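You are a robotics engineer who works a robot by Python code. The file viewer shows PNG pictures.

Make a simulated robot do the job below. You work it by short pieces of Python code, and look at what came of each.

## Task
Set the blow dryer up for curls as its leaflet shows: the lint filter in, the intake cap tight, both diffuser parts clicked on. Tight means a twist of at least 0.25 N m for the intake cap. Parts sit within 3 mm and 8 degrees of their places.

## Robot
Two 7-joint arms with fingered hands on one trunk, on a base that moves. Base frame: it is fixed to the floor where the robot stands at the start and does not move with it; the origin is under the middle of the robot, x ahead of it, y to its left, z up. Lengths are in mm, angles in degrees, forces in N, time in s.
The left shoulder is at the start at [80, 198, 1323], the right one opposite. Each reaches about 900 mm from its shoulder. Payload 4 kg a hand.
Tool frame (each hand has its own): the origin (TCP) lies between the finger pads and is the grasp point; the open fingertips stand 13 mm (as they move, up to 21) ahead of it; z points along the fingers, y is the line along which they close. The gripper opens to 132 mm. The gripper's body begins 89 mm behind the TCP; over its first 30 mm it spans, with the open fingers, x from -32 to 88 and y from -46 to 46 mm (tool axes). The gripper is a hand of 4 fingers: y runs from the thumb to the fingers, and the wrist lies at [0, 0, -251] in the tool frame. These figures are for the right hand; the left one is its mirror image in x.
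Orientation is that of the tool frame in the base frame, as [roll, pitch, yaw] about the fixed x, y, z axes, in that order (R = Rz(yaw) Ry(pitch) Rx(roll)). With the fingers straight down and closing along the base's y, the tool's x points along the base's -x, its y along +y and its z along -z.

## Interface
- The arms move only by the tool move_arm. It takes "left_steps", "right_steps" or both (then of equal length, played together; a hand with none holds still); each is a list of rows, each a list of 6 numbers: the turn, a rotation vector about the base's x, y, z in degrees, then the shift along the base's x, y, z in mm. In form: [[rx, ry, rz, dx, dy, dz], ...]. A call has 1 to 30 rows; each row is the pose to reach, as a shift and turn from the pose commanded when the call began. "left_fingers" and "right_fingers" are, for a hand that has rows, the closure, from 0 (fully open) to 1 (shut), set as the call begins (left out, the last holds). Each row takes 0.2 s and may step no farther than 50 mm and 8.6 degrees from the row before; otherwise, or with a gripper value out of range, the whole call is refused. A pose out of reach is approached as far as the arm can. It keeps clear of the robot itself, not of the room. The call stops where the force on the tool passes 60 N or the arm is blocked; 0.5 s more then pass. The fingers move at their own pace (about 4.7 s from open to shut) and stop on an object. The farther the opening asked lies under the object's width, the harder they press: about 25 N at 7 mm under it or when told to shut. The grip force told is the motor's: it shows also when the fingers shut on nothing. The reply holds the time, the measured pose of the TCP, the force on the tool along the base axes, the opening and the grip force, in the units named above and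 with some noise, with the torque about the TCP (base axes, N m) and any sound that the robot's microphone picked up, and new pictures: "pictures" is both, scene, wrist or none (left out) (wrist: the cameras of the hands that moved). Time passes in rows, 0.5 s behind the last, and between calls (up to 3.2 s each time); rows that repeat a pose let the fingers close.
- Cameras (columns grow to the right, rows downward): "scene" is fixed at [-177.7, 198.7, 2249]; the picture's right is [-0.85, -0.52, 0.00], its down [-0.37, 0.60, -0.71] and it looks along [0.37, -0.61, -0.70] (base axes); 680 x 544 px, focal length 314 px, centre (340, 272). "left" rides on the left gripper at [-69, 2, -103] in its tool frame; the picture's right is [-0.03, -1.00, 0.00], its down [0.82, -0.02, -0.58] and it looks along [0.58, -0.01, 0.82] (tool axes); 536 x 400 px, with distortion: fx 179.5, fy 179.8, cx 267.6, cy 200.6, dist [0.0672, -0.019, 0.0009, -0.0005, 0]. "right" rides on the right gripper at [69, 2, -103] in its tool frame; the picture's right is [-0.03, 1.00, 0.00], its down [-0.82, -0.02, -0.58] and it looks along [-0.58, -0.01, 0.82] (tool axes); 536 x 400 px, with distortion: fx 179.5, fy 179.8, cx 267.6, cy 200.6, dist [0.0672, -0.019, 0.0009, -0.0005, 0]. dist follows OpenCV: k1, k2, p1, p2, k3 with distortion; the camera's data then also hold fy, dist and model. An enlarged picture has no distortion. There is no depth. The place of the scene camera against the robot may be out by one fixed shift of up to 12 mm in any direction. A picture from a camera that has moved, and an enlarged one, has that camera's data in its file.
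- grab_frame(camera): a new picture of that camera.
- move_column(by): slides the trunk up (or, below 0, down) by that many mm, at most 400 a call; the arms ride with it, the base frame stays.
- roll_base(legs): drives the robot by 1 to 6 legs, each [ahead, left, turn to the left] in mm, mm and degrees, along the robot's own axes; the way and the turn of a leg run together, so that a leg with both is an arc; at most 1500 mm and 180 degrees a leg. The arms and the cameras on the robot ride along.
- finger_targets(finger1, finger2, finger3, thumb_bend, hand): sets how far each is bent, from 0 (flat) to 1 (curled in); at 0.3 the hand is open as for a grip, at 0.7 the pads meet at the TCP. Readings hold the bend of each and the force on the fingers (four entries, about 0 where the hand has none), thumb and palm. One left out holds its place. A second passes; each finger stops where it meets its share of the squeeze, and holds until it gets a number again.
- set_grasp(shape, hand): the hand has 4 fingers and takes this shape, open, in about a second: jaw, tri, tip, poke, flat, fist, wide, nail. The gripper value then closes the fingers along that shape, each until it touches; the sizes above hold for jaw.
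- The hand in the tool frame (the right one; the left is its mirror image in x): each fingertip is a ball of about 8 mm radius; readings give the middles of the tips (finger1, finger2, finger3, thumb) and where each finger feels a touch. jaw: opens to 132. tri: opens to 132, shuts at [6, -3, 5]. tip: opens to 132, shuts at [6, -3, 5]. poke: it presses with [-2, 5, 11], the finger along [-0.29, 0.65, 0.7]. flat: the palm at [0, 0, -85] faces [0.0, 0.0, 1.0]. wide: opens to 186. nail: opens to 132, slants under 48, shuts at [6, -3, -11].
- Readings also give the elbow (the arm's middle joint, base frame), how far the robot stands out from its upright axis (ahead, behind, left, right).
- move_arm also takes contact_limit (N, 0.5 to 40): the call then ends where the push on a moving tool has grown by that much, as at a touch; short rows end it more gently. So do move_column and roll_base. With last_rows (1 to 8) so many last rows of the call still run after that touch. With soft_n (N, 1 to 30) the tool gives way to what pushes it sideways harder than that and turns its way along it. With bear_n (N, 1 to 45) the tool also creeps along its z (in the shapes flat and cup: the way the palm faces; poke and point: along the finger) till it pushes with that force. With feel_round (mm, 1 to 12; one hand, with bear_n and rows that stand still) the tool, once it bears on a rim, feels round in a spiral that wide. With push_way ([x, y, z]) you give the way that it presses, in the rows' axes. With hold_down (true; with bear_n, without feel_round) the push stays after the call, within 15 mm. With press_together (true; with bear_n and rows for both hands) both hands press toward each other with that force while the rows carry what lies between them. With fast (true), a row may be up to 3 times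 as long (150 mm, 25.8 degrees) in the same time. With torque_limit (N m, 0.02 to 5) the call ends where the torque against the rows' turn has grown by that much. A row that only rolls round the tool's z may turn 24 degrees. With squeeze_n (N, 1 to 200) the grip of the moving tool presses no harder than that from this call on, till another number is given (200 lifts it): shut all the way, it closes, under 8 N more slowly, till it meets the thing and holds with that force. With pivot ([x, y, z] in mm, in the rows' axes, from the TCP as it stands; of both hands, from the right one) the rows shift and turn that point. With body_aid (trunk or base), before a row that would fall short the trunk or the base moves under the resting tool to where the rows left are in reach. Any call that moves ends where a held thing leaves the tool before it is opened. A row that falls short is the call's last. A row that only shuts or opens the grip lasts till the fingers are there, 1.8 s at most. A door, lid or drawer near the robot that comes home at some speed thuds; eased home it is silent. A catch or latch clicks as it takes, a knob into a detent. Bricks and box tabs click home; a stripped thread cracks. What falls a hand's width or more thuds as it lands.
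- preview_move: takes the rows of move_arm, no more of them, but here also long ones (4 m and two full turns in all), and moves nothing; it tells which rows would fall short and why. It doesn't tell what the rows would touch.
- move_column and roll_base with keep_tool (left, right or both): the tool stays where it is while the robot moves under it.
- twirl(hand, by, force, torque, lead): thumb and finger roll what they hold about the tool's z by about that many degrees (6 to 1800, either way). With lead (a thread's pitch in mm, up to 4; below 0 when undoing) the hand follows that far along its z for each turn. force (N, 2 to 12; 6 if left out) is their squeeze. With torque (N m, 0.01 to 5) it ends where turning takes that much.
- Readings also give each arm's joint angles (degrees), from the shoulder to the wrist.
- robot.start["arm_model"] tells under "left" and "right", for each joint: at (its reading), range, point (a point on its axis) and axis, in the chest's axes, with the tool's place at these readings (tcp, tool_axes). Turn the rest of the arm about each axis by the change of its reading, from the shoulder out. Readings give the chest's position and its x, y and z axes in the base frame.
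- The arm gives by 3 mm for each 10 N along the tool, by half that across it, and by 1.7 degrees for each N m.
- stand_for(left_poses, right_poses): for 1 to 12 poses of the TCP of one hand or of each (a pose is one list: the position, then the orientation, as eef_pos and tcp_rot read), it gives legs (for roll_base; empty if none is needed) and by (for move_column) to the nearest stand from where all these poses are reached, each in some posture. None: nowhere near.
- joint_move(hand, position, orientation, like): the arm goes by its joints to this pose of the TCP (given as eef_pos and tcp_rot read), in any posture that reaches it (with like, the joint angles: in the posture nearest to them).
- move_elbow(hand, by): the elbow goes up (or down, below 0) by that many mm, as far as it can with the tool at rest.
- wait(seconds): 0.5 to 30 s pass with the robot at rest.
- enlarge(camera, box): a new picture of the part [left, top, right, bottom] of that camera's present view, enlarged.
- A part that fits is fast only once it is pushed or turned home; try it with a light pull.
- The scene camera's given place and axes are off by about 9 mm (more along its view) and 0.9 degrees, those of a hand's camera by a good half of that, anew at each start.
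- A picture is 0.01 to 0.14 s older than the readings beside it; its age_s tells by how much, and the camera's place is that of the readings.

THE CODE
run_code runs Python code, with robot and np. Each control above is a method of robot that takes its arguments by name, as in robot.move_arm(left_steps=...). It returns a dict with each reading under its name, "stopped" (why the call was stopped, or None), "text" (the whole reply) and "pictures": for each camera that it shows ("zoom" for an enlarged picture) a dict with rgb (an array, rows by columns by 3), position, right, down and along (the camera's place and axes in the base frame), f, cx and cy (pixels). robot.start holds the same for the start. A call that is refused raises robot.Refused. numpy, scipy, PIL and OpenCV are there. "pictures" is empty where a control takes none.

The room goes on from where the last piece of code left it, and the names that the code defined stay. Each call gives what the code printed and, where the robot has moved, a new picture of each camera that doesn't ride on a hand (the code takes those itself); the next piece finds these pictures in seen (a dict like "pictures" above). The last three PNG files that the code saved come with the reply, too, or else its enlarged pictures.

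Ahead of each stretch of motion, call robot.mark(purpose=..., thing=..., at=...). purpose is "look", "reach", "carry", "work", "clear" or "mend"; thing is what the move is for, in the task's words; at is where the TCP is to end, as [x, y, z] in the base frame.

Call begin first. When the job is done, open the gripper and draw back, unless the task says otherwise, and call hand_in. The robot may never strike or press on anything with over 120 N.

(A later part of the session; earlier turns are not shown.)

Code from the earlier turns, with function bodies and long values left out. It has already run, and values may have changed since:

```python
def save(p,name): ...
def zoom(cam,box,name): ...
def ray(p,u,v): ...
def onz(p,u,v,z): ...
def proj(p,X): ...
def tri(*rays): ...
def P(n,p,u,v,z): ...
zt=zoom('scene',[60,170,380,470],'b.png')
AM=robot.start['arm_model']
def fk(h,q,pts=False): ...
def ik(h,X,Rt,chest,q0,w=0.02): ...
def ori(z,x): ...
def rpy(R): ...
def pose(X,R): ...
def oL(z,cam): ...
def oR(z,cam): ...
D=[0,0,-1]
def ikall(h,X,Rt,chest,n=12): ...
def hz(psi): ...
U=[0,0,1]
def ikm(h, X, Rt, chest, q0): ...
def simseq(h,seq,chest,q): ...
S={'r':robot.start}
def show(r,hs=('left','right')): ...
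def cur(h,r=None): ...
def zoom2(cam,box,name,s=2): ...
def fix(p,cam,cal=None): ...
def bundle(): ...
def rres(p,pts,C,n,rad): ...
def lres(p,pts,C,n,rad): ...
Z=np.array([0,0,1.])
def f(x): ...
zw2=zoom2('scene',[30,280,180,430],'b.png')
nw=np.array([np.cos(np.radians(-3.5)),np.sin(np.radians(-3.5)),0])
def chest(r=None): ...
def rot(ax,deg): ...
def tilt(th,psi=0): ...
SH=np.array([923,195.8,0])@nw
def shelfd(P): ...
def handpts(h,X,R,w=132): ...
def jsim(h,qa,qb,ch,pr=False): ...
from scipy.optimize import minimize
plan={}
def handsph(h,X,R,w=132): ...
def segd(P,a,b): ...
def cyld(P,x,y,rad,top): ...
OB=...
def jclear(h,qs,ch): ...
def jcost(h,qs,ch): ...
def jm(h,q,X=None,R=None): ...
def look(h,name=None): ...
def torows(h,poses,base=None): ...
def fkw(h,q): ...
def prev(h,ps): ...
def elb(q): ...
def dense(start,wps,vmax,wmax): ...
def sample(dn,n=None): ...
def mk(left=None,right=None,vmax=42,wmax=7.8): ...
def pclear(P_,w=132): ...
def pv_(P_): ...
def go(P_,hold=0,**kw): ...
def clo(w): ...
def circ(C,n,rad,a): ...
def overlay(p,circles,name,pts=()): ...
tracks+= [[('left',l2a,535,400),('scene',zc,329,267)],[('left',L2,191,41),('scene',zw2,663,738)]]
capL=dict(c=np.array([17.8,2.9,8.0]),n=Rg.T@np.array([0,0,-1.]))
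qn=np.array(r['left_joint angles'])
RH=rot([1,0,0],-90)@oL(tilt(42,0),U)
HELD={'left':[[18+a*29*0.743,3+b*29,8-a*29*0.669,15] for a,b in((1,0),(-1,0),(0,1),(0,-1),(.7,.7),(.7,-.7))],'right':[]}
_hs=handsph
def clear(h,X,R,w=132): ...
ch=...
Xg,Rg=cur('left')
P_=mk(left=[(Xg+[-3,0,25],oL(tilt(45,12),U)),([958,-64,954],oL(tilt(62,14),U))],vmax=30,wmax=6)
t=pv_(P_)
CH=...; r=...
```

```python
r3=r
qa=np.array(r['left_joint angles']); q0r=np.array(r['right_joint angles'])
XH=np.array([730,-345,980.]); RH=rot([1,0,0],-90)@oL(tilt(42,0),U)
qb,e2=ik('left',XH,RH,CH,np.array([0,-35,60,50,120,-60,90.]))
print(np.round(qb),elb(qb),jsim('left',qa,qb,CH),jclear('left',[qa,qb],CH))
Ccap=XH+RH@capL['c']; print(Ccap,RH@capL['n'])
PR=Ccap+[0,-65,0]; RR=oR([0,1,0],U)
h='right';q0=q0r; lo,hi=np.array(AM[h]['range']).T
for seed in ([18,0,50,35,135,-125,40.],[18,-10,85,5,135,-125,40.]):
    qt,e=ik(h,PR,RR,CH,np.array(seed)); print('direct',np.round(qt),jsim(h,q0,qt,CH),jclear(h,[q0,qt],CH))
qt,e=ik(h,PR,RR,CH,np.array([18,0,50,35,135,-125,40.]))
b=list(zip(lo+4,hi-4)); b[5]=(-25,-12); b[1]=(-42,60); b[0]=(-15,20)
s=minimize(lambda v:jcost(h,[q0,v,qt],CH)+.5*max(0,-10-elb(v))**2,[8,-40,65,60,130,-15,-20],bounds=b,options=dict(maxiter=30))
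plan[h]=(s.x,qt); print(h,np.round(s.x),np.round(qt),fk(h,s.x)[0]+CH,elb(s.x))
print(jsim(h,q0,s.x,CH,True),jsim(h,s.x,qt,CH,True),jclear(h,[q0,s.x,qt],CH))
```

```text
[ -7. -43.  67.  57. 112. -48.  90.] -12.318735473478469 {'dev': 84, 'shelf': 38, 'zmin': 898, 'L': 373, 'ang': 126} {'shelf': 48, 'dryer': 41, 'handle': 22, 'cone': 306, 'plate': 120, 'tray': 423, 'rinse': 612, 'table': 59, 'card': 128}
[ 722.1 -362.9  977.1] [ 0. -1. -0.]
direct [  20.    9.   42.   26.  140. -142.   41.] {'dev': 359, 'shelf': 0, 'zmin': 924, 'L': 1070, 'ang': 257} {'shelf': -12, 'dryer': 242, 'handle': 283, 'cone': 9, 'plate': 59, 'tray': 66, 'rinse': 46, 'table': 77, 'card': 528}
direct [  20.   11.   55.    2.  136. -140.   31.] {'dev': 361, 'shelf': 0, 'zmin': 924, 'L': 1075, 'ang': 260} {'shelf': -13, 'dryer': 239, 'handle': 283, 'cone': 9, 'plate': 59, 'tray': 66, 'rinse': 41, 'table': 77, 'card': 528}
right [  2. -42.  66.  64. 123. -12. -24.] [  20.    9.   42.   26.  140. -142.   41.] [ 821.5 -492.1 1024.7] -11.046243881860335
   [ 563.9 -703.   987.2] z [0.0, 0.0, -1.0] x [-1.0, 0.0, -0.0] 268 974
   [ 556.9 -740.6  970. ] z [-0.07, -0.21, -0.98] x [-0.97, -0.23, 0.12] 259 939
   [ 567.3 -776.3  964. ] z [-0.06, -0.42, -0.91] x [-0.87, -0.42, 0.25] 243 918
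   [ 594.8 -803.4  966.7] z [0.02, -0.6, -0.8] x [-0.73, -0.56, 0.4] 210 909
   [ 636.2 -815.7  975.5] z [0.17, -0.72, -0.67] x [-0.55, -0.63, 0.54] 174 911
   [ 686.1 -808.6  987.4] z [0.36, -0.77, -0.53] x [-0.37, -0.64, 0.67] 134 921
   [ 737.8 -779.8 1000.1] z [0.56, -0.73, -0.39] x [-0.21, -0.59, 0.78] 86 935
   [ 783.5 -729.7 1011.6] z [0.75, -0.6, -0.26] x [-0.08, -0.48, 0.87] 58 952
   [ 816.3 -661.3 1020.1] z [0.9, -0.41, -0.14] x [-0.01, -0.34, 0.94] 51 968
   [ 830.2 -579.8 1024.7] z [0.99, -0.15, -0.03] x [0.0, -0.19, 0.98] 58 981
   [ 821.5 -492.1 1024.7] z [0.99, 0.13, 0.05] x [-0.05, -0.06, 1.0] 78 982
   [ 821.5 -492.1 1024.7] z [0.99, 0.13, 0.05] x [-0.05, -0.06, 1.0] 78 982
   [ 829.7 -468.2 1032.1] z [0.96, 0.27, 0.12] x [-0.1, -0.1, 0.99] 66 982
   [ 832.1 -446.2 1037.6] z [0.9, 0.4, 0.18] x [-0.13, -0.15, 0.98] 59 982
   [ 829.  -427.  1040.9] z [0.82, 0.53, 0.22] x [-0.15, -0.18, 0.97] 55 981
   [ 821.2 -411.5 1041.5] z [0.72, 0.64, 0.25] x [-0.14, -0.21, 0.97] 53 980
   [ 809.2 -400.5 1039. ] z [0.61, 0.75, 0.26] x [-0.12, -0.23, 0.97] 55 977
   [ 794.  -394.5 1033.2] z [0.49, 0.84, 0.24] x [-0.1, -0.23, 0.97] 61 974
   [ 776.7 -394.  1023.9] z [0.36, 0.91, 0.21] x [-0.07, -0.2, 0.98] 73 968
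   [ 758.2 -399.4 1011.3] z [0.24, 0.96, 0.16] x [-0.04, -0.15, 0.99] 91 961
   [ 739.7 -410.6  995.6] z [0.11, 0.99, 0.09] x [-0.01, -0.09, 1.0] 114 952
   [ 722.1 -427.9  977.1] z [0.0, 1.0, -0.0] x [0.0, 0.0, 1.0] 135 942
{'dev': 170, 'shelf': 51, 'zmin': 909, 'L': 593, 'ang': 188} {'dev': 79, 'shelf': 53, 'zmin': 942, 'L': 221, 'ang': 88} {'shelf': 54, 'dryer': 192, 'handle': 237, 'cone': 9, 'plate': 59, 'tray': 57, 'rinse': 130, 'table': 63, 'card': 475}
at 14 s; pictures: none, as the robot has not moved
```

```python
PR=Ccap+[0,-75,0]
for Xv,th,psi in (([800,-610,985],66,-22),([795,-590,985],70,-22),([790,-560,975],70,-18)):
    Rv=oR(tilt(th,psi),[0,-.25,1])
    P_=mk(right=[([680,-680,1005],oR(tilt(36,-45),[-.4,-1,0])),(Xv,Rv)])
    q=q0r.copy()
    for X,R_ in P_['right']: q,e=ik('right',X,R_,CH,q)
    qt,e=ik(h,PR,RR,CH,np.array([18,0,50,35,135,-125,40.]))
    print(pclear(P_),pv_(P_),np.round(q),round(elb(q)),np.round(qt),jsim(h,q,qt,CH),{k:v for k,v in jclear(h,[q,qt],CH).items() if v<70})
```

```text
{'right': (21, {'cone': 29})} every row is in reach [  1. -33.  55.  84. 139.  52. -61.] 4 [  21.   11.   41.   24.  142. -144.   42.] {'dev': 182, 'shelf': 0, 'zmin': 939, 'L': 480, 'ang': 141} {'shelf': -9, 'cone': 5, 'plate': 58}
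{'right': (22, {'cone': 43})} every row is in reach [ -3. -35.  52.  85. 131.  48. -51.] -9 [  21.   11.   41.   24.  142. -144.   42.] {'dev': 171, 'shelf': 0, 'zmin': 939, 'L': 435, 'ang': 133} {'shelf': -4, 'cone': 5, 'plate': 58}
{'right': (22, {'cone': 49})} every row is in reach [ -6. -36.  51.  86. 131.  46. -50.] -19 [  21.   11.   41.   24.  142. -144.   42.] {'dev': 168, 'shelf': 10, 'zmin': 928, 'L': 411, 'ang': 129} {'shelf': 11, 'cone': 5, 'plate': 58}
at 14 s; pictures: scene
```

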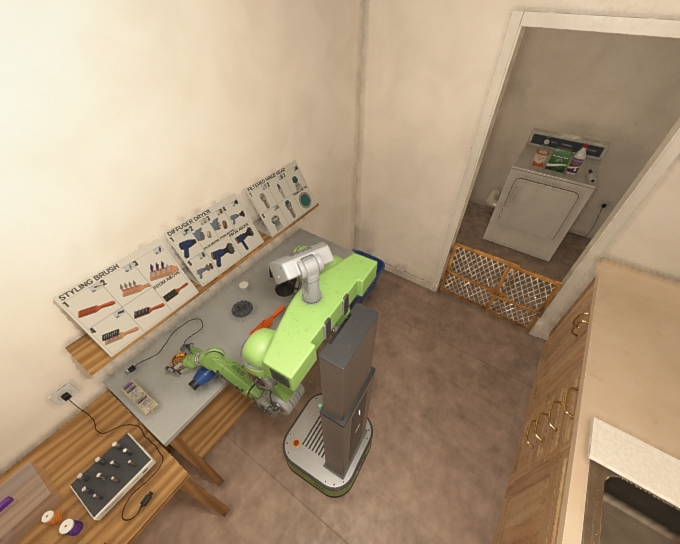

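```python
Xv=np.array([790,-575,985.]);Rv=oR(tilt(69,-20),[0,-.25,1])
P_=mk(right=[([680,-670,1003],oR(tilt(36,-45),[-.4,-1,0])),(Xv,Rv)])
qv=q0r.copy()
for X,R_ in P_['right']: qv,e=ik('right',X,R_,CH,qv)
print(pclear(P_),pv_(P_),np.round(qv),elb(qv))
for Cc,yaw in (([670,-330,990],-20),([680,-330,985],-30),([650,-350,975],-25),([690,-310,995],-25)):
    Cc=np.array(Cc,float); Y=rot(Z,yaw); RH=Y@rot([1,0,0],-90)@oL(tilt(42,0),U); XH=Cc-RH@capL['c']; RR=Y@oR([0,1,0],U); PR=Cc-RR[:,2]*70
    qb,e2=ik('left',XH,RH,CH,np.array([0,-35,70,40,125,-70,90.])); qt,e=ik(h,PR,RR,CH,np.array([18,-25,65,35,135,-105,30.]))
    print(Cc,yaw);print('  L',np.round(qb),round(elb(qb)),jsim('left',qa,qb,CH),{k:v for k,v in jclear('left',[qa,qb],CH).items() if v<70})
    print('  R',np.round(qt),round(elb(qt)),jsim(h,qv,qt,CH),{k:v for k,v in jclear(h,[qv,qt],CH).items() if v<70})
```

```text
{'right': (22, {'cone': 51})} every row is in reach [ -4. -36.  53.  87. 132.  49. -53.] -14.690767620850849
[ 670. -330.  990.] -20
  L [  7. -42.  78.  43. 119. -90. 106.] 18 {'dev': 134, 'shelf': 17, 'zmin': 911, 'L': 462, 'ang': 153} {'shelf': 18, 'dryer': 41, 'handle': 22, 'table': 60}
  R [  22.  -42.   73.   50.  127. -113.   28.] 7 {'dev': 132, 'shelf': 32, 'zmin': 939, 'L': 408, 'ang': 112} {'shelf': 32, 'cone': 61}
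[ 680. -330.  985.] -30
  L [   8.  -26.   72.   33.  123. -104.  111.] 74 {'dev': 158, 'shelf': 0, 'zmin': 906, 'L': 500, 'ang': 165} {'shelf': -4, 'dryer': 33, 'handle': 22, 'table': 60}
  R [ 21. -52.  73.  59. 121. -97.  19.] -38 {'dev': 106, 'shelf': 47, 'zmin': 939, 'L': 370, 'ang': 100} {'shelf': 50, 'cone': 61}
[ 650. -350.  975.] -25
  L [  5. -40.  76.  41. 120. -93. 105.] 22 {'dev': 134, 'shelf': 18, 'zmin': 896, 'L': 484, 'ang': 156} {'shelf': 24, 'dryer': 41, 'handle': 22, 'table': 56}
  R [  28.  -49.   73.   55.  127. -114.   26.] -26 {'dev': 113, 'shelf': 43, 'zmin': 939, 'L': 395, 'ang': 107} {'shelf': 46, 'cone': 61}
[ 690. -310.  995.] -25
  L [  10.  -30.   75.   35.  122. -101.  112.] 62 {'dev': 154, 'shelf': 3, 'zmin': 916, 'L': 479, 'ang': 162} {'shelf': -7, 'dryer': 39, 'handle': 22, 'table': 60}
  R [ 17. -46.  73.  54. 121. -99.  22.] -10 {'dev': 121, 'shelf': 38, 'zmin': 939, 'L': 390, 'ang': 105} {'shelf': 40, 'cone': 61}
at 14 s; pictures: scene
```

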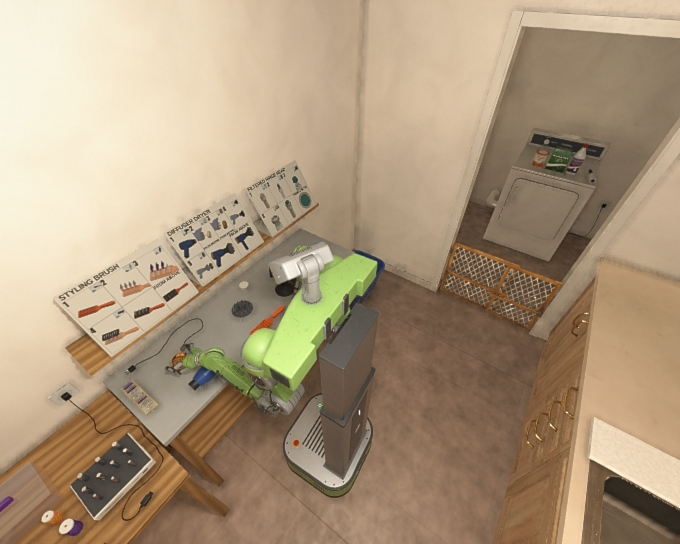

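```python
XL1=np.array([745,-300,980.]);RL1=rot(Z,3)@rot([1,0,0],-85)@oL(tilt(42,0),U)
qb,e2=ik('left',XL1,RL1,CH,np.array([0,-35,60,55,120,-55,90.]))
print('  L',np.round(qb),round(elb(qb)),jsim('left',qa,qb,CH),{k:v for k,v in jclear('left',[qa,qb],CH).items() if v<70})
XR1=np.array([750,-455,985.]);RR1=oR(hz(45),U)
qt,e=ik('right',XR1,RR1,CH,np.array([18,-35,60,55,120,-75,20.]))
print('  R',np.round(qt),round(elb(qt)),jsim('right',qv,qt,CH),{k:v for k,v in jclear('right',[qv,qt],CH).items() if v<70})
robot.mark(purpose='reach',thing='intake cap',at=[690,-335,985])
r=go(P_,right_fingers=clo(104))
qv=np.array(r['right_joint angles']); CH=chest()[0]
print('  R',np.round(qt),round(elb(qt)),jsim('right',qv,qt,CH),{k:v for k,v in jclear('right',[qv,qt],CH).items() if v<70})
R3=look('right','a.png'); r4=r
```

```text
L [ -0. -44.  69.  59. 104. -52.  96.] -13 {'dev': 98, 'shelf': 32, 'zmin': 896, 'L': 366, 'ang': 126} {'shelf': 41, 'dryer': 41, 'handle': 22, 'table': 59}
  R [ 22. -34.  62.  57. 115. -79.  16.] 14 {'dev': 101, 'shelf': 33, 'zmin': 939, 'L': 283, 'ang': 86} {'shelf': 35, 'cone': 61, 'plate': 68}
t 18.9 stopped: None
right pos [789.1, -572.0, 983.9] rot [-148.4, -65.2, -54.1] F [0.9, -0.8, -0.7] T [0.0, 0.05, 0.03] w 102.8 g 0.1
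   q [-4.1, -35.2, 50.1, 89.9, 132.1, 50.1, -53.4] ff [0.0, 0.0, 0.0, 0.2, 0.1, 0.0] tips [[18.6, 59.6, 4.7], [-17.3, 60.6, 4.5], [-17.5, -59.7, 5.5], [17.8, -60.6, 4.1]]
  * left_touch [None, [17.8, 40.5, 6.9], [18.7, -34.2, 9.0], None]
  * right joints allow a turn about the tool's z of [230.0, -140.0]
  R [ 22. -34.  62.  57. 115. -79.  16.] 14 {'dev': 102, 'shelf': 33, 'zmin': 941, 'L': 286, 'ang': 87} {'shelf': 37, 'plate': 69}
at 19 s; pictures: scene, a.png
```

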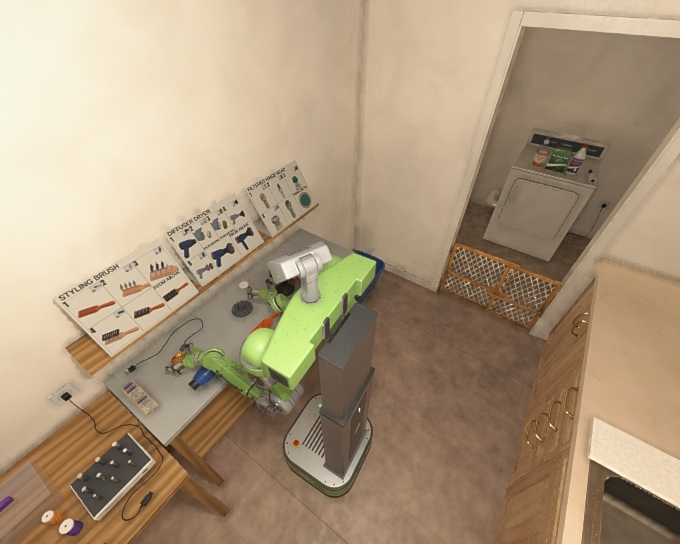

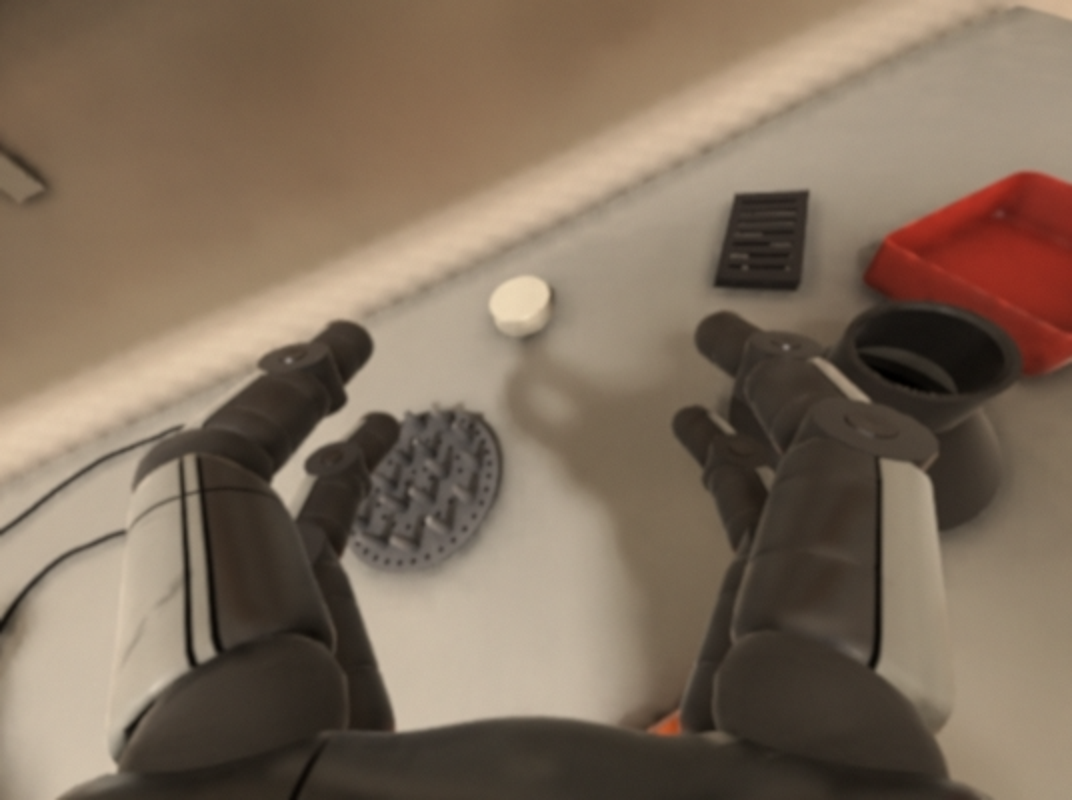

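```python
r4a=zoom2('right',[160,195,280,290],'b.png'); r4b=zoom2('right',[225,125,295,180],'c.png')
XR1=np.array([745,-455,975.])
qt,e=ik('right',XR1,RR1,CH,np.array([18,-37,66,48,120,-75,20.]))
print('  R',np.round(qt),round(elb(qt)),jsim('right',qv,qt,CH),{k:v for k,v in jclear('right',[qv,qt],CH).items() if v<70})
r=jm('right',qt,XR1,RR1)
if not r['stopped']:
    robot.mark(purpose='carry',thing='intake cap',at=[700,-315,985])
    r=jm('left',qb,XL1,RL1)
R4=look('right','a.png'); r5=r
```

```text
R [ 22. -37.  66.  51. 117. -80.  13.] 14 {'dev': 92, 'shelf': 37, 'zmin': 940, 'L': 278, 'ang': 86} {'shelf': 42, 'plate': 60}
t 22.5 stopped: None
right pos [744.6, -454.2, 975.9] rot [-101.1, -89.9, -34.0] F [0.1, 0.2, 0.2] T [0.0, 0.02, -0.01] w 102.8 g 0.1
   q [22.9, -35.0, 61.0, 56.1, 116.1, -79.9, 14.2] ff [0.1, 0.0, 0.0, 0.0, 0.0, 0.0] tips [[18.6, 59.6, 4.7], [-17.3, 60.6, 4.5], [-17.5, -59.7, 5.5], [17.8, -60.6, 4.1]]
  * left_touch [None, [18.5, 41.4, 6.9], [17.9, -34.6, 9.1], None]
Traceback (most recent call last):
  File "code44", line 9, in <module>
    r=jm('left',qb,XL1,RL1)
  File "code26", line 5, in jm
    return show(robot.joint_move(hand=h,position=[float(v) for v in X],orientation=[float(v) for v in rpy(R)],like=[float(v) for v in q]),(h,))
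                ~~~~~~~~~~~~~~~~^^^^^^^^^^^^^^^^^^^^^^^^^^^^^^^^^^^^^^^^^^^^^^^^^^^^^^^^^^^^^^^^^^^^^^^^^^^^^^^^^^^^^^^^^^^^^^^^^^^^^^^^^
Refused: it found no way there; nothing moved
at 23 s; pictures: scene, b.png, c.png
```

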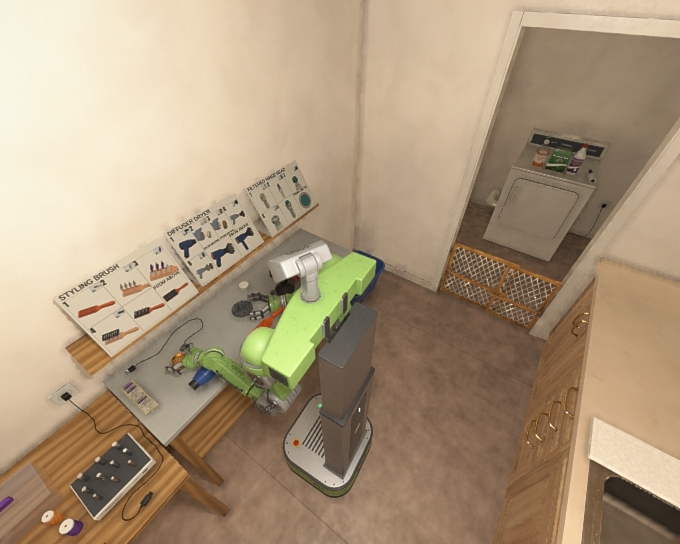

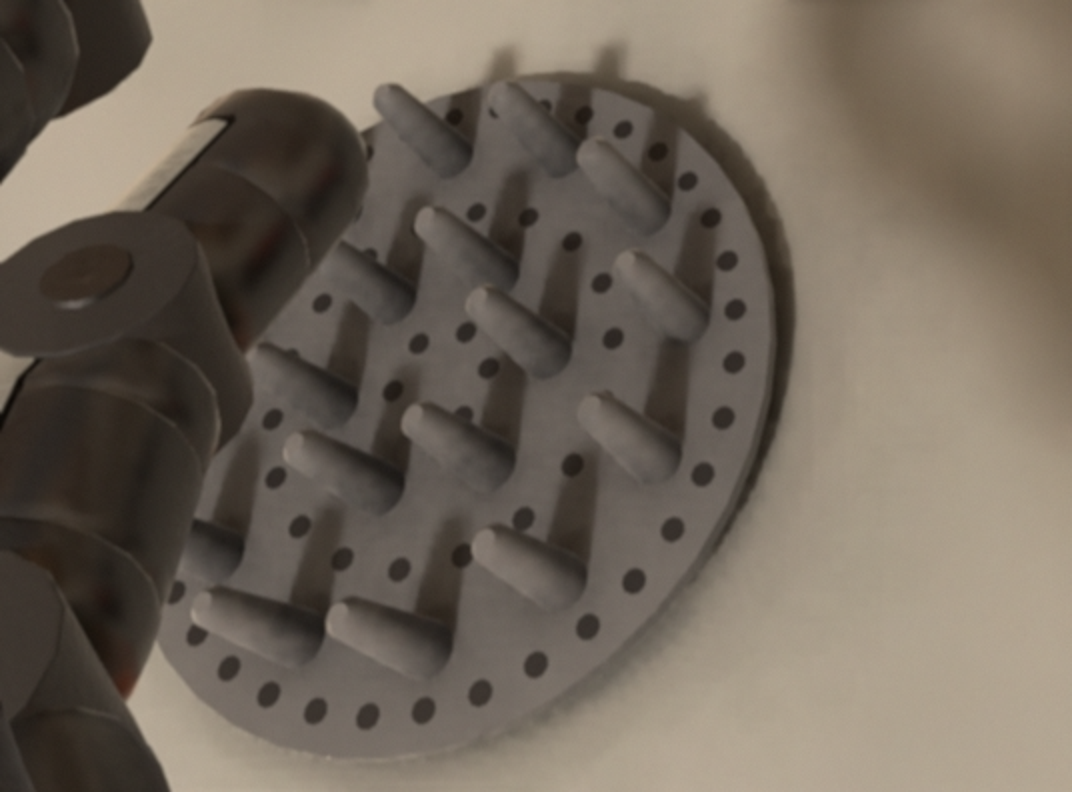

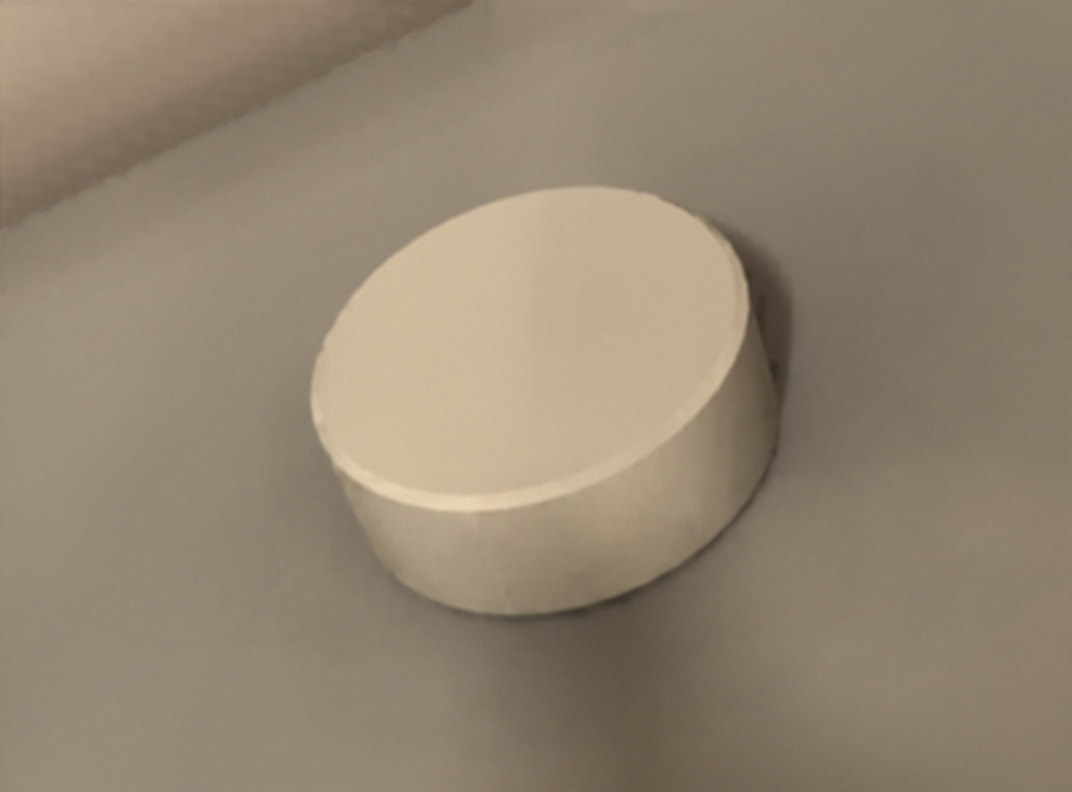

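```python
r5=S['r']; R4=look('right','a.png'); CH=chest()[0]; qa=np.array(r5['left_joint angles'])
cands=[]
for X,yaw,rl in (([770,-250,985],3,-75),([790,-220,985],8,-65),([800,-190,985],10,-55),([760,-260,990],0,-80)):
    X=np.array(X,float);R_=rot(Z,yaw)@rot([1,0,0],rl)@oL(tilt(42 if rl<-70 else 50,0),U)
    q,e2=ik('left',X,R_,CH,np.array([0,-32,60,50,110,-55,90.])); cl=jclear('left',[qa,q],CH)
    print(X,np.round(q),round(elb(q)),jsim('left',qa,q,CH),{k:v for k,v in cl.items() if v<70}); cands.append((X,R_,q,cl))
```

```text
[ 770. -250.  985.] [  8. -41.  74.  56.  93. -61. 103.] 10 {'dev': 134, 'shelf': 19, 'zmin': 899, 'L': 397, 'ang': 130} {'shelf': 15, 'dryer': 29, 'handle': 22, 'table': 60}
[ 790. -220.  985.] [  4. -49.  81.  57.  74. -42. 103.] -7 {'dev': 126, 'shelf': 26, 'zmin': 899, 'L': 360, 'ang': 114} {'shelf': 27, 'dryer': 23, 'handle': 22, 'table': 60}
[ 800. -190.  985.] [  5. -48.  83.  58.  60. -44. 110.] 1 {'dev': 149, 'shelf': 21, 'zmin': 902, 'L': 390, 'ang': 115} {'shelf': 14, 'dryer': 23, 'handle': 22, 'table': 60}
[ 760. -260.  990.] [  8. -40.  71.  56. 101. -65. 103.] 11 {'dev': 131, 'shelf': 20, 'zmin': 905, 'L': 398, 'ang': 134} {'shelf': 17, 'dryer': 32, 'handle': 22, 'table': 60}
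at 23 s; pictures: a.png
```

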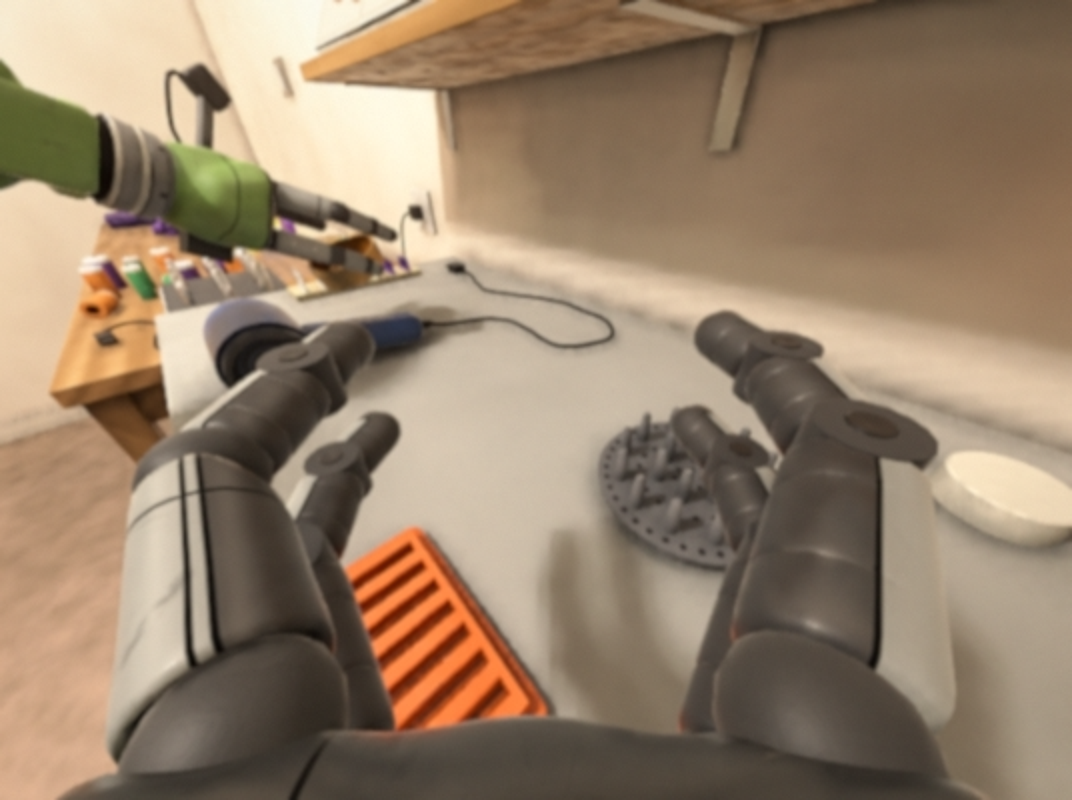

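```python
r5a=zoom2('right',[40,0,260,165],'a.png')
r5b=zoom2('right',[90,130,230,235],'b.png')
```

```text
at 23 s; pictures: a.png, b.png
```

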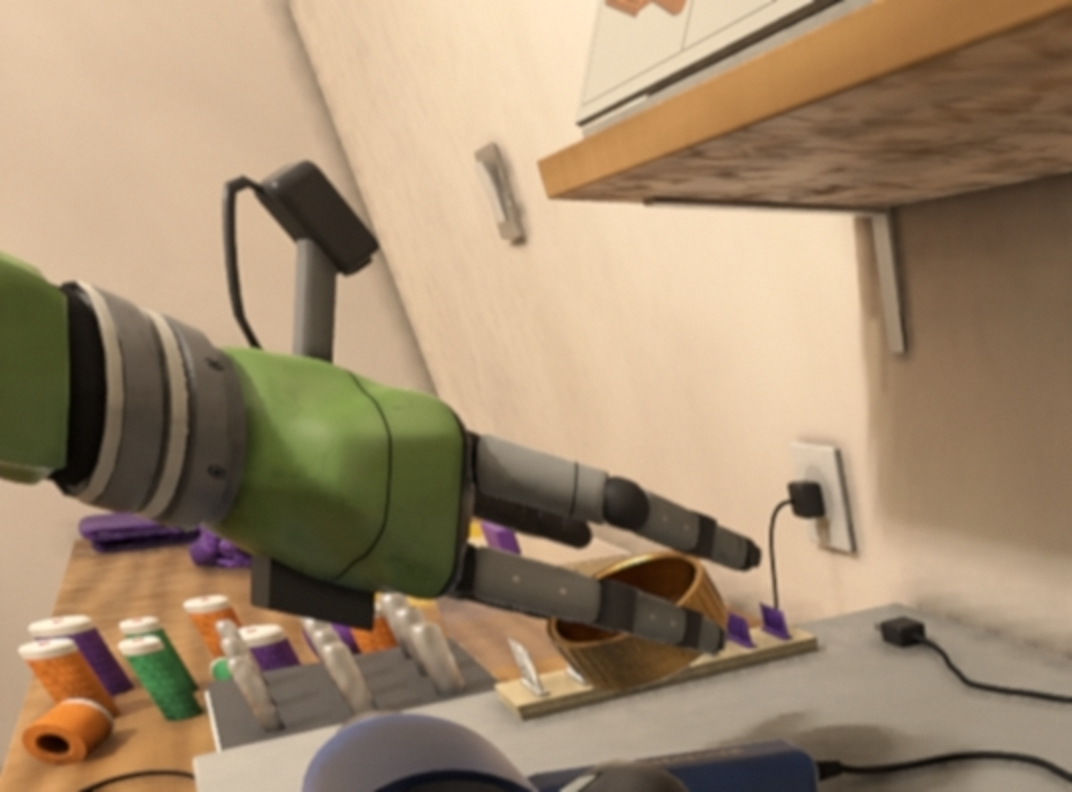

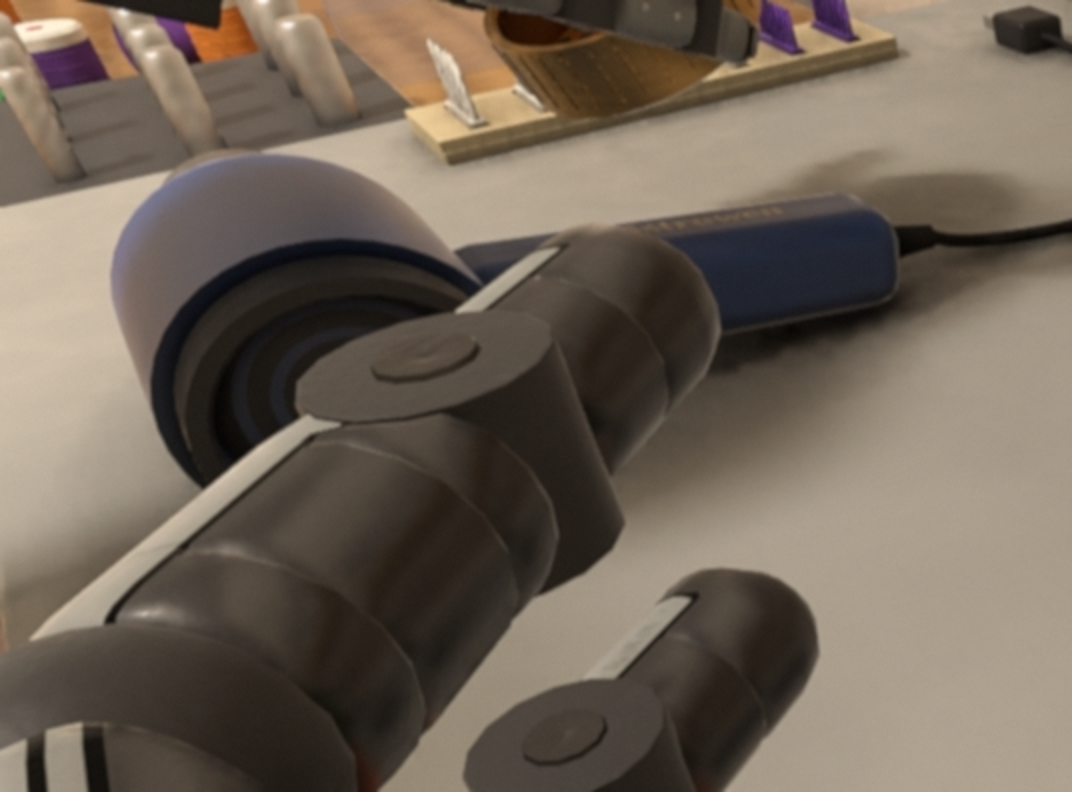

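```python
tracks+=[[('right',r5a,548,198),('scene',zw2,585,695)],[('right',r5a,538,161),('scene',zw2,572,680)],[('right',r5a,577,123),('scene',zw2,730,557)],[('right',r5a,194,757),('scene',zt,243,497)]]
tracks[7].append(('right',r4b,530,346)); tracks[12].append(('right',r5a,897,604))
s=bundle()
p5=fix(r5a,'right'); Xl,Rl=cur('left')
for uv in [(251,606),(374,628),(305,160),(262,180),(378,248),(225,190),(20,255),(30,481),(100,285),(100,505)]:
    o,d=ray(p5,*uv); t=((Xl-o)@Rl[:,1])/(d@Rl[:,1]); print(uv,Rl.T@(o+t*d-Xl))
p4=fix(R4,'right')
for uv in [(305,78),(560,2)]: print(onz(p4,*uv,1127),onz(p4,*uv,1127)@nw)
print(SH)
```

```text
{'left': [1.53, -2.5, -9.33, 0.65, 0.19, 0.51], 'right': [-0.58, -2.14, -0.17, -0.06, 0.04, 0.12], 'scene': [0.21, 0.51, -8.75, 0.2, 0.68, 0.62]} [ 8.4 -1.4] rms 0.5158294766630367
(array([ 688.3, -521.8,  865.6]), [0.1, 0.1, 0.1])
(array([ 670.8, -520.6,  865.6]), [0.3, 0.3, 0.2])
(array([ 703.2, -480.1,  864.1]), [0.0, 0.0])
(array([ 706.3, -487.7,  864.6]), [0.2, 0.1, 0.2])
(array([ 708.9, -388.8,  864.1]), [0.0, 0.0])
(array([ 713.3, -381.8,  864.3]), [0.6, 0.1, 0.6])
(array([ 662.9, -379.2,  864.6]), [0.6, 0.6])
(array([ 980. , -614.9,  869.6]), [2.0, 3.4, 2.1, 0.6])
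(array([ 756.3, -729.9,  926.5]), [0.9, 0.9])
(array([ 715. , -977.3,  856.2]), [1.3, 0.5, 0.9])
(array([ 783.1, -124.9,  896. ]), [1.0, 1.0])
(array([969.4, -62.9, 880.1]), [0.1, 0.1])
(array([1127.9,  178.5,  852.9]), [0.2, 0.2, 0.3])
(array([ 938.9,  190.5, 1117.7]), [0.7, 0.7])
(array([ 938.4,  189.2, 1133.6]), [0.1, 0.1])
(array([ 931.4,  103.6, 1139. ]), [0.5, 0.5])
(array([646.7, 203.1, 853.6]), [3.7, 3.7])
(251, 606) [  46.9   -0.  -139.4]
(374, 628) [  45.3   -0.  -104. ]
(305, 160) [ -93.2   -0.  -130.1]
(262, 180) [ -81.1    0.  -140.4]
(378, 248) [ -79.6   -0.  -109.6]
(225, 190) [ -73.1   -0.  -148.9]
(20, 255) [ -32.     0.  -190.1]
(30, 481) [  25.6    0.  -188.7]
(100, 285) [ -32.7   -0.  -175. ]
(100, 505) [  27.2   -0.  -174.8]
[ 964.9  255.8 1127. ] 947.4525147709094
[ 975.6 -257.8 1127. ] 989.563175197319
909.3251149024582
at 23 s; pictures: none, as the robot has not moved
```

```python
SH=921.
def _hs(h,X,R,w=132):
    sx=1 if h=='right' else -1; y=w/2+8
    P=[[a*18,b*y,5,9] for a in(-1,1) for b in(-1,1)]+[[a*18,b*max(y+10,45),-22,12] for a in(-1,1) for b in(-1,1)]+[[a*18,b*max(y,50),-50,13] for a in(-1,1) for b in(-1,1)]+\
      [[a*16,b*30,-97,18] for a in(-1,1) for b in(-1,1)]+[[76*sx,0,-123,20],[-32*sx,0,-112,16],[-32*sx,0,-132,16],[0,0,-130,38],[0,0,-180,36],[0,0,-215,40],[0,0,-251,50]]
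    P=np.array(P,float); return X+P[:,:3]@R.T,P[:,3]
cands=[]
for X,yaw,rl,seed in (([770,-260,980],0,-78,[0,-35,65,50,110,-55,90.]),([775,-240,985],0,-72,[0,-32,60,55,110,-55,90.]),([760,-270,985],-5,-85,[0,-30,58,55,115,-65,90.])):
    X=np.array(X,float);R_=rot(Z,yaw)@rot([1,0,0],rl)@oL(tilt(42,0),U)
    q,e2=ik('left',X,R_,CH,np.array(seed)); cl=jclear('left',[qa,q],CH)
    print(X,np.round(q),round(elb(q)),jsim('left',qa,q,CH),{k:v for k,v in cl.items() if v<70}); cands.append((X,R_,q,cl))
for X,R_,q,cl in cands:
    if cl['shelf']<22 or cl['dryer']<20: continue
    try:
        r=jm('left',q,X,R_); break
    except robot.Refused as e: print('refused',e)
R5=look('right','a.png')
```

```text
[ 770. -260.  980.] [  8. -38.  73.  51.  99. -64. 100.] 22 {'dev': 128, 'shelf': 27, 'zmin': 894, 'L': 394, 'ang': 132} {'shelf': 25, 'dryer': 26, 'handle': 22, 'table': 51}
[ 775. -240.  985.] [ 10. -37.  71.  56.  92. -68. 106.] 25 {'dev': 151, 'shelf': 25, 'zmin': 899, 'L': 422, 'ang': 135} {'shelf': 12, 'dryer': 19, 'handle': 22, 'table': 58}
[ 760. -270.  985.] [  9. -32.  64.  54. 108. -72. 104.] 30 {'dev': 131, 'shelf': 24, 'zmin': 901, 'L': 406, 'ang': 141} {'shelf': 21, 'dryer': 25, 'handle': 22, 'table': 54}
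refused it found no way there; nothing moved
at 23 s; pictures: scene, a.png
```

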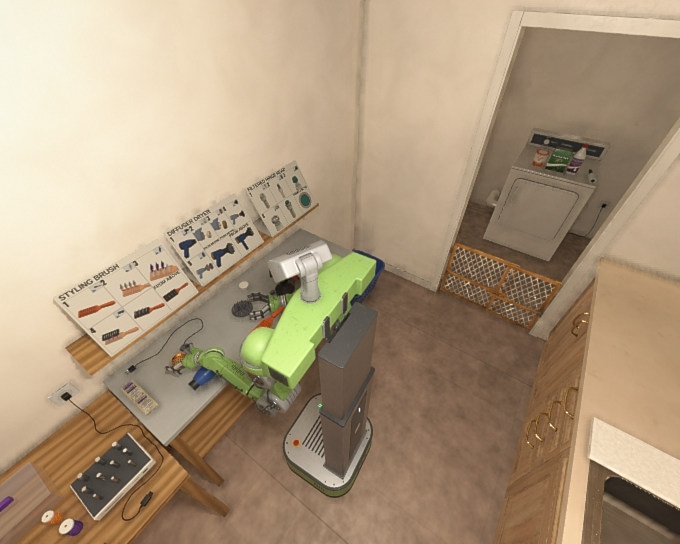

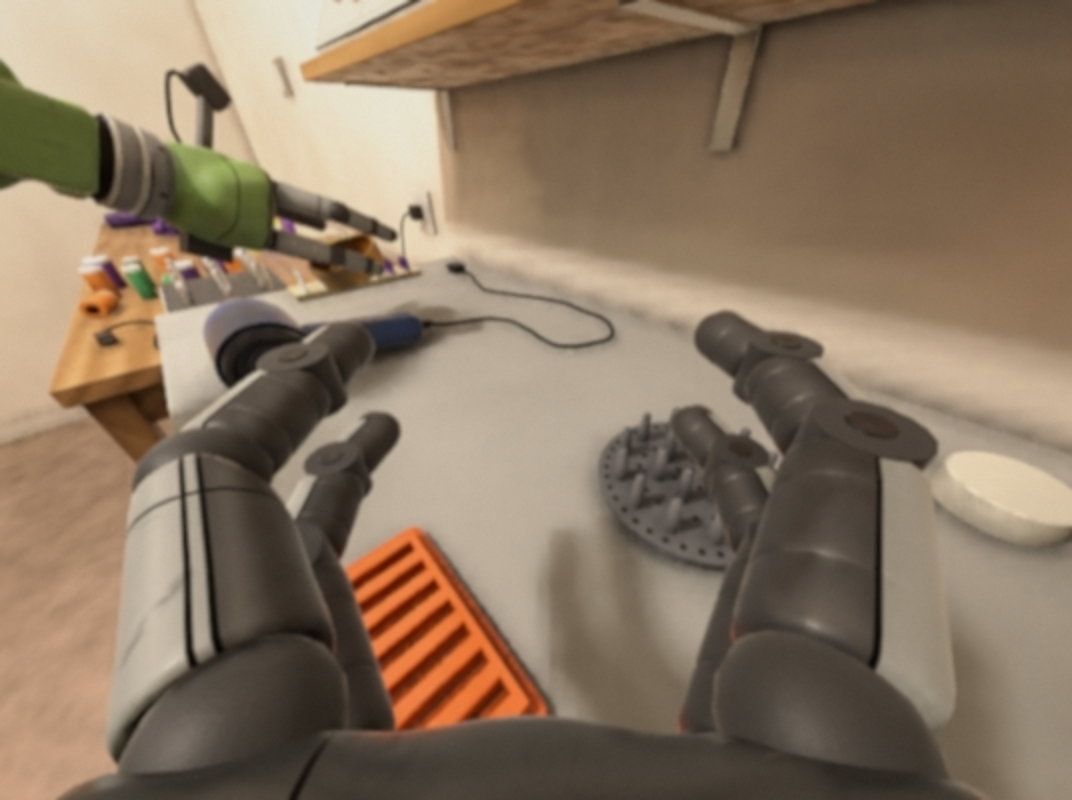

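```python
best=[]
for Xv,th,psi in (([825,-160,980],70,2),([820,-190,975],70,-3),([820,-190,980],76,-3),([815,-220,975],74,-8),([815,-220,965],68,-8)):
    Rv=oL(tilt(th,psi),[0,.3,1]); qv,e=ik('left',np.array(Xv,float),Rv,CH,qa)
    for X,yaw,rl in (([770,-310,975],5,-78),([780,-320,970],10,-75),([750,-320,980],0,-85)):
        X=np.array(X,float);R_=rot(Z,yaw)@rot([1,0,0],rl)@oL(tilt(42,0),U)
        q,e2=ik('left',X,R_,CH,np.array([-5,-36,64,50,120,-50,80.])); cl=jclear('left',[qv,q],CH)
        print(Xv,th,X,np.round(qv),round(elb(qv)),np.round(q),round(elb(q)),{k:v for k,v in cl.items() if v<70})
```

```text
[825, -160, 980] 70 [ 770. -310.  975.] [ -9. -16.  24. 101. 152.  46. -68.] 11 [ -4. -44.  79.  48.  96. -44.  93.] 8 {'shelf': 55, 'dryer': 41, 'handle': 37, 'table': 46}
[825, -160, 980] 70 [ 780. -320.  970.] [ -9. -16.  24. 101. 152.  46. -68.] 11 [-10. -47.  85.  43.  91. -31.  90.] 10 {'shelf': 57, 'dryer': 41, 'handle': 37, 'table': 42}
[825, -160, 980] 70 [ 750. -320.  980.] [ -9. -16.  24. 101. 152.  46. -68.] 11 [ -3. -43.  74.  50. 107. -53.  92.] 4 {'shelf': 57, 'dryer': 41, 'handle': 37, 'table': 49}
[820, -190, 975] 70 [ 770. -310.  975.] [-11. -17.  24. 101. 157.  45. -72.] 7 [ -4. -44.  79.  48.  96. -44.  93.] 8 {'shelf': 59, 'dryer': 37, 'handle': 33, 'table': 46}
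[820, -190, 975] 70 [ 780. -320.  970.] [-11. -17.  24. 101. 157.  45. -72.] 7 [-10. -47.  85.  43.  91. -31.  90.] 10 {'shelf': 62, 'dryer': 37, 'handle': 33, 'table': 42}
[820, -190, 975] 70 [ 750. -320.  980.] [-11. -17.  24. 101. 157.  45. -72.] 7 [ -3. -43.  74.  50. 107. -53.  92.] 4 {'shelf': 62, 'dryer': 37, 'handle': 33, 'table': 49}
[820, -190, 980] 76 [ 770. -310.  975.] [-11. -18.  21. 101. 155.  34. -66.] -4 [ -4. -44.  79.  48.  96. -44.  93.] 8 {'dryer': 37, 'handle': 36, 'table': 46}
[820, -190, 980] 76 [ 780. -320.  970.] [-11. -18.  21. 101. 155.  34. -66.] -4 [-10. -47.  85.  43.  91. -31.  90.] 10 {'dryer': 37, 'handle': 36, 'table': 42}
[820, -190, 980] 76 [ 750. -320.  980.] [-11. -18.  21. 101. 155.  34. -66.] -4 [ -3. -43.  74.  50. 107. -53.  92.] 4 {'dryer': 37, 'handle': 36, 'table': 49}
[815, -220, 975] 74 [ 770. -310.  975.] [-13. -18.  22. 100. 162.  36. -73.] -2 [ -4. -44.  79.  48.  96. -44.  93.] 8 {'dryer': 37, 'handle': 41, 'table': 46}
[815, -220, 975] 74 [ 780. -320.  970.] [-13. -18.  22. 100. 162.  36. -73.] -2 [-10. -47.  85.  43.  91. -31.  90.] 10 {'dryer': 37, 'handle': 40, 'table': 42}
[815, -220, 975] 74 [ 750. -320.  980.] [-13. -18.  22. 100. 162.  36. -73.] -2 [ -3. -43.  74.  50. 107. -53.  92.] 4 {'dryer': 37, 'handle': 41, 'table': 49}
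[815, -220, 965] 68 [ 770. -310.  975.] [-13. -17.  24. 100. 161.  46. -77.] 8 [ -4. -44.  79.  48.  96. -44.  93.] 8 {'shelf': 60, 'dryer': 32, 'handle': 34, 'table': 46}
[815, -220, 965] 68 [ 780. -320.  970.] [-13. -17.  24. 100. 161.  46. -77.] 8 [-10. -47.  85.  43.  91. -31.  90.] 10 {'shelf': 63, 'dryer': 32, 'handle': 33, 'table': 42}
[815, -220, 965] 68 [ 750. -320.  980.] [-13. -17.  24. 100. 161.  46. -77.] 8 [ -3. -43.  74.  50. 107. -53.  92.] 4 {'shelf': 63, 'dryer': 32, 'handle': 34, 'table': 49}
at 23 s; pictures: none, as the robot has not moved
```

```python
Cc=np.array([690,-340,990.]); Y=rot(Z,-18); RH=Y@rot([1,0,0],-90)@oL(tilt(42,0),U); XH=Cc-RH@capL['c']; RR=Y@oR([0,1,0],U)
P_=mk(left=[([830,-110,982],oL(tilt(68,9),U)),([820,-190,992],oL(tilt(75,0),[0,.15,1]))],right=[(Cc-RR[:,2]*85,RR)],vmax=38)
t=pv_(P_); print(pclear(P_),t)
if 'short' not in t:
    r=go(P_); CH=chest()[0]; qa=np.array(r['left_joint angles'])
    for X,yaw,rl in (([760,-305,992],0,-78),([775,-290,995],5,-68),([790,-270,998],8,-60),([790,-260,1000],0,-55)):
        X=np.array(X,float);R_=rot(Z,yaw)@rot([1,0,0],rl)@oL(tilt(42,0),U)
        q,e2=ik('left',X,R_,CH,np.array([-5,-32,58,55,110,-50,80.])); cl=jclear('left',[qa,q],CH)
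        print(X,np.round(q),round(elb(q)),{k:v for k,v in cl.items() if v<70})
        if min(cl.values())<28: continue
        try:
            r=jm('left',q,X,R_); break
        except robot.Refused as e: print('refused',e)
    R5=look('right','a.png')
```

```text
{'left': (6, {'dryer': 42, 'handle': 26, 'table': 67}), 'right': (6, {'plate': 64})} every row is in reach
t 24.2 stopped: None
left pos [818.2, -190.4, 991.2] rot [-150.6, 72.7, -149.4] F [-0.4, 0.5, -0.2] T [-0.06, 0.02, -0.02] w 102.9 g 5.0
   q [-13.7, -17.6, 23.0, 101.4, 146.7, 39.8, -68.7] ff [0.1, 5.1, 5.0, 0.1, 0.0, 0.0] tips [[-18.2, 57.5, 5.3], [17.6, 46.5, 6.2], [17.8, -40.5, 8.6], [-17.6, -57.9, 4.6]]
right pos [664.4, -423.1, 990.2] rot [-89.0, -89.9, -19.2] F [0.6, -0.2, 0.0] T [0.01, -0.01, 0.0] w 102.8 g 0.1
   q [26.3, -30.3, 63.0, 51.0, 130.4, -120.5, 34.8] ff [0.0, 0.0, 0.0, 0.1, 0.1, 0.0] tips [[18.6, 59.6, 4.7], [-17.3, 60.6, 4.5], [-17.5, -59.7, 5.5], [17.8, -60.6, 4.1]]
  * left_touch [None, [17.5, 40.8, 6.8], [17.9, -34.6, 8.9], None]
  * left joints allow a turn about the tool's z of [110.0, -240.0]
  * right joints allow a turn about the tool's z of [150.0, -210.0]
[ 760. -305.  992.] [ -0. -42.  73.  57.  94. -55. 102.] 7 {'shelf': 43, 'dryer': 54, 'handle': 57, 'table': 63}
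refused it found no way there; nothing moved
[ 775. -290.  995.] [ -2. -46.  81.  56.  76. -49. 109.] 5 {'shelf': 38, 'dryer': 54, 'handle': 57}
refused it found no way there; nothing moved
[ 790. -270.  998.] [ -2. -46.  85.  56.  63. -49. 117.] 13 {'shelf': 33, 'dryer': 54, 'handle': 57}
refused it found no way there; nothing moved
[ 790. -260. 1000.] [  2. -39.  82.  56.  68. -65. 115.] 34 {'shelf': 26, 'dryer': 50, 'handle': 57}
at 24 s; pictures: scene, a.png
```

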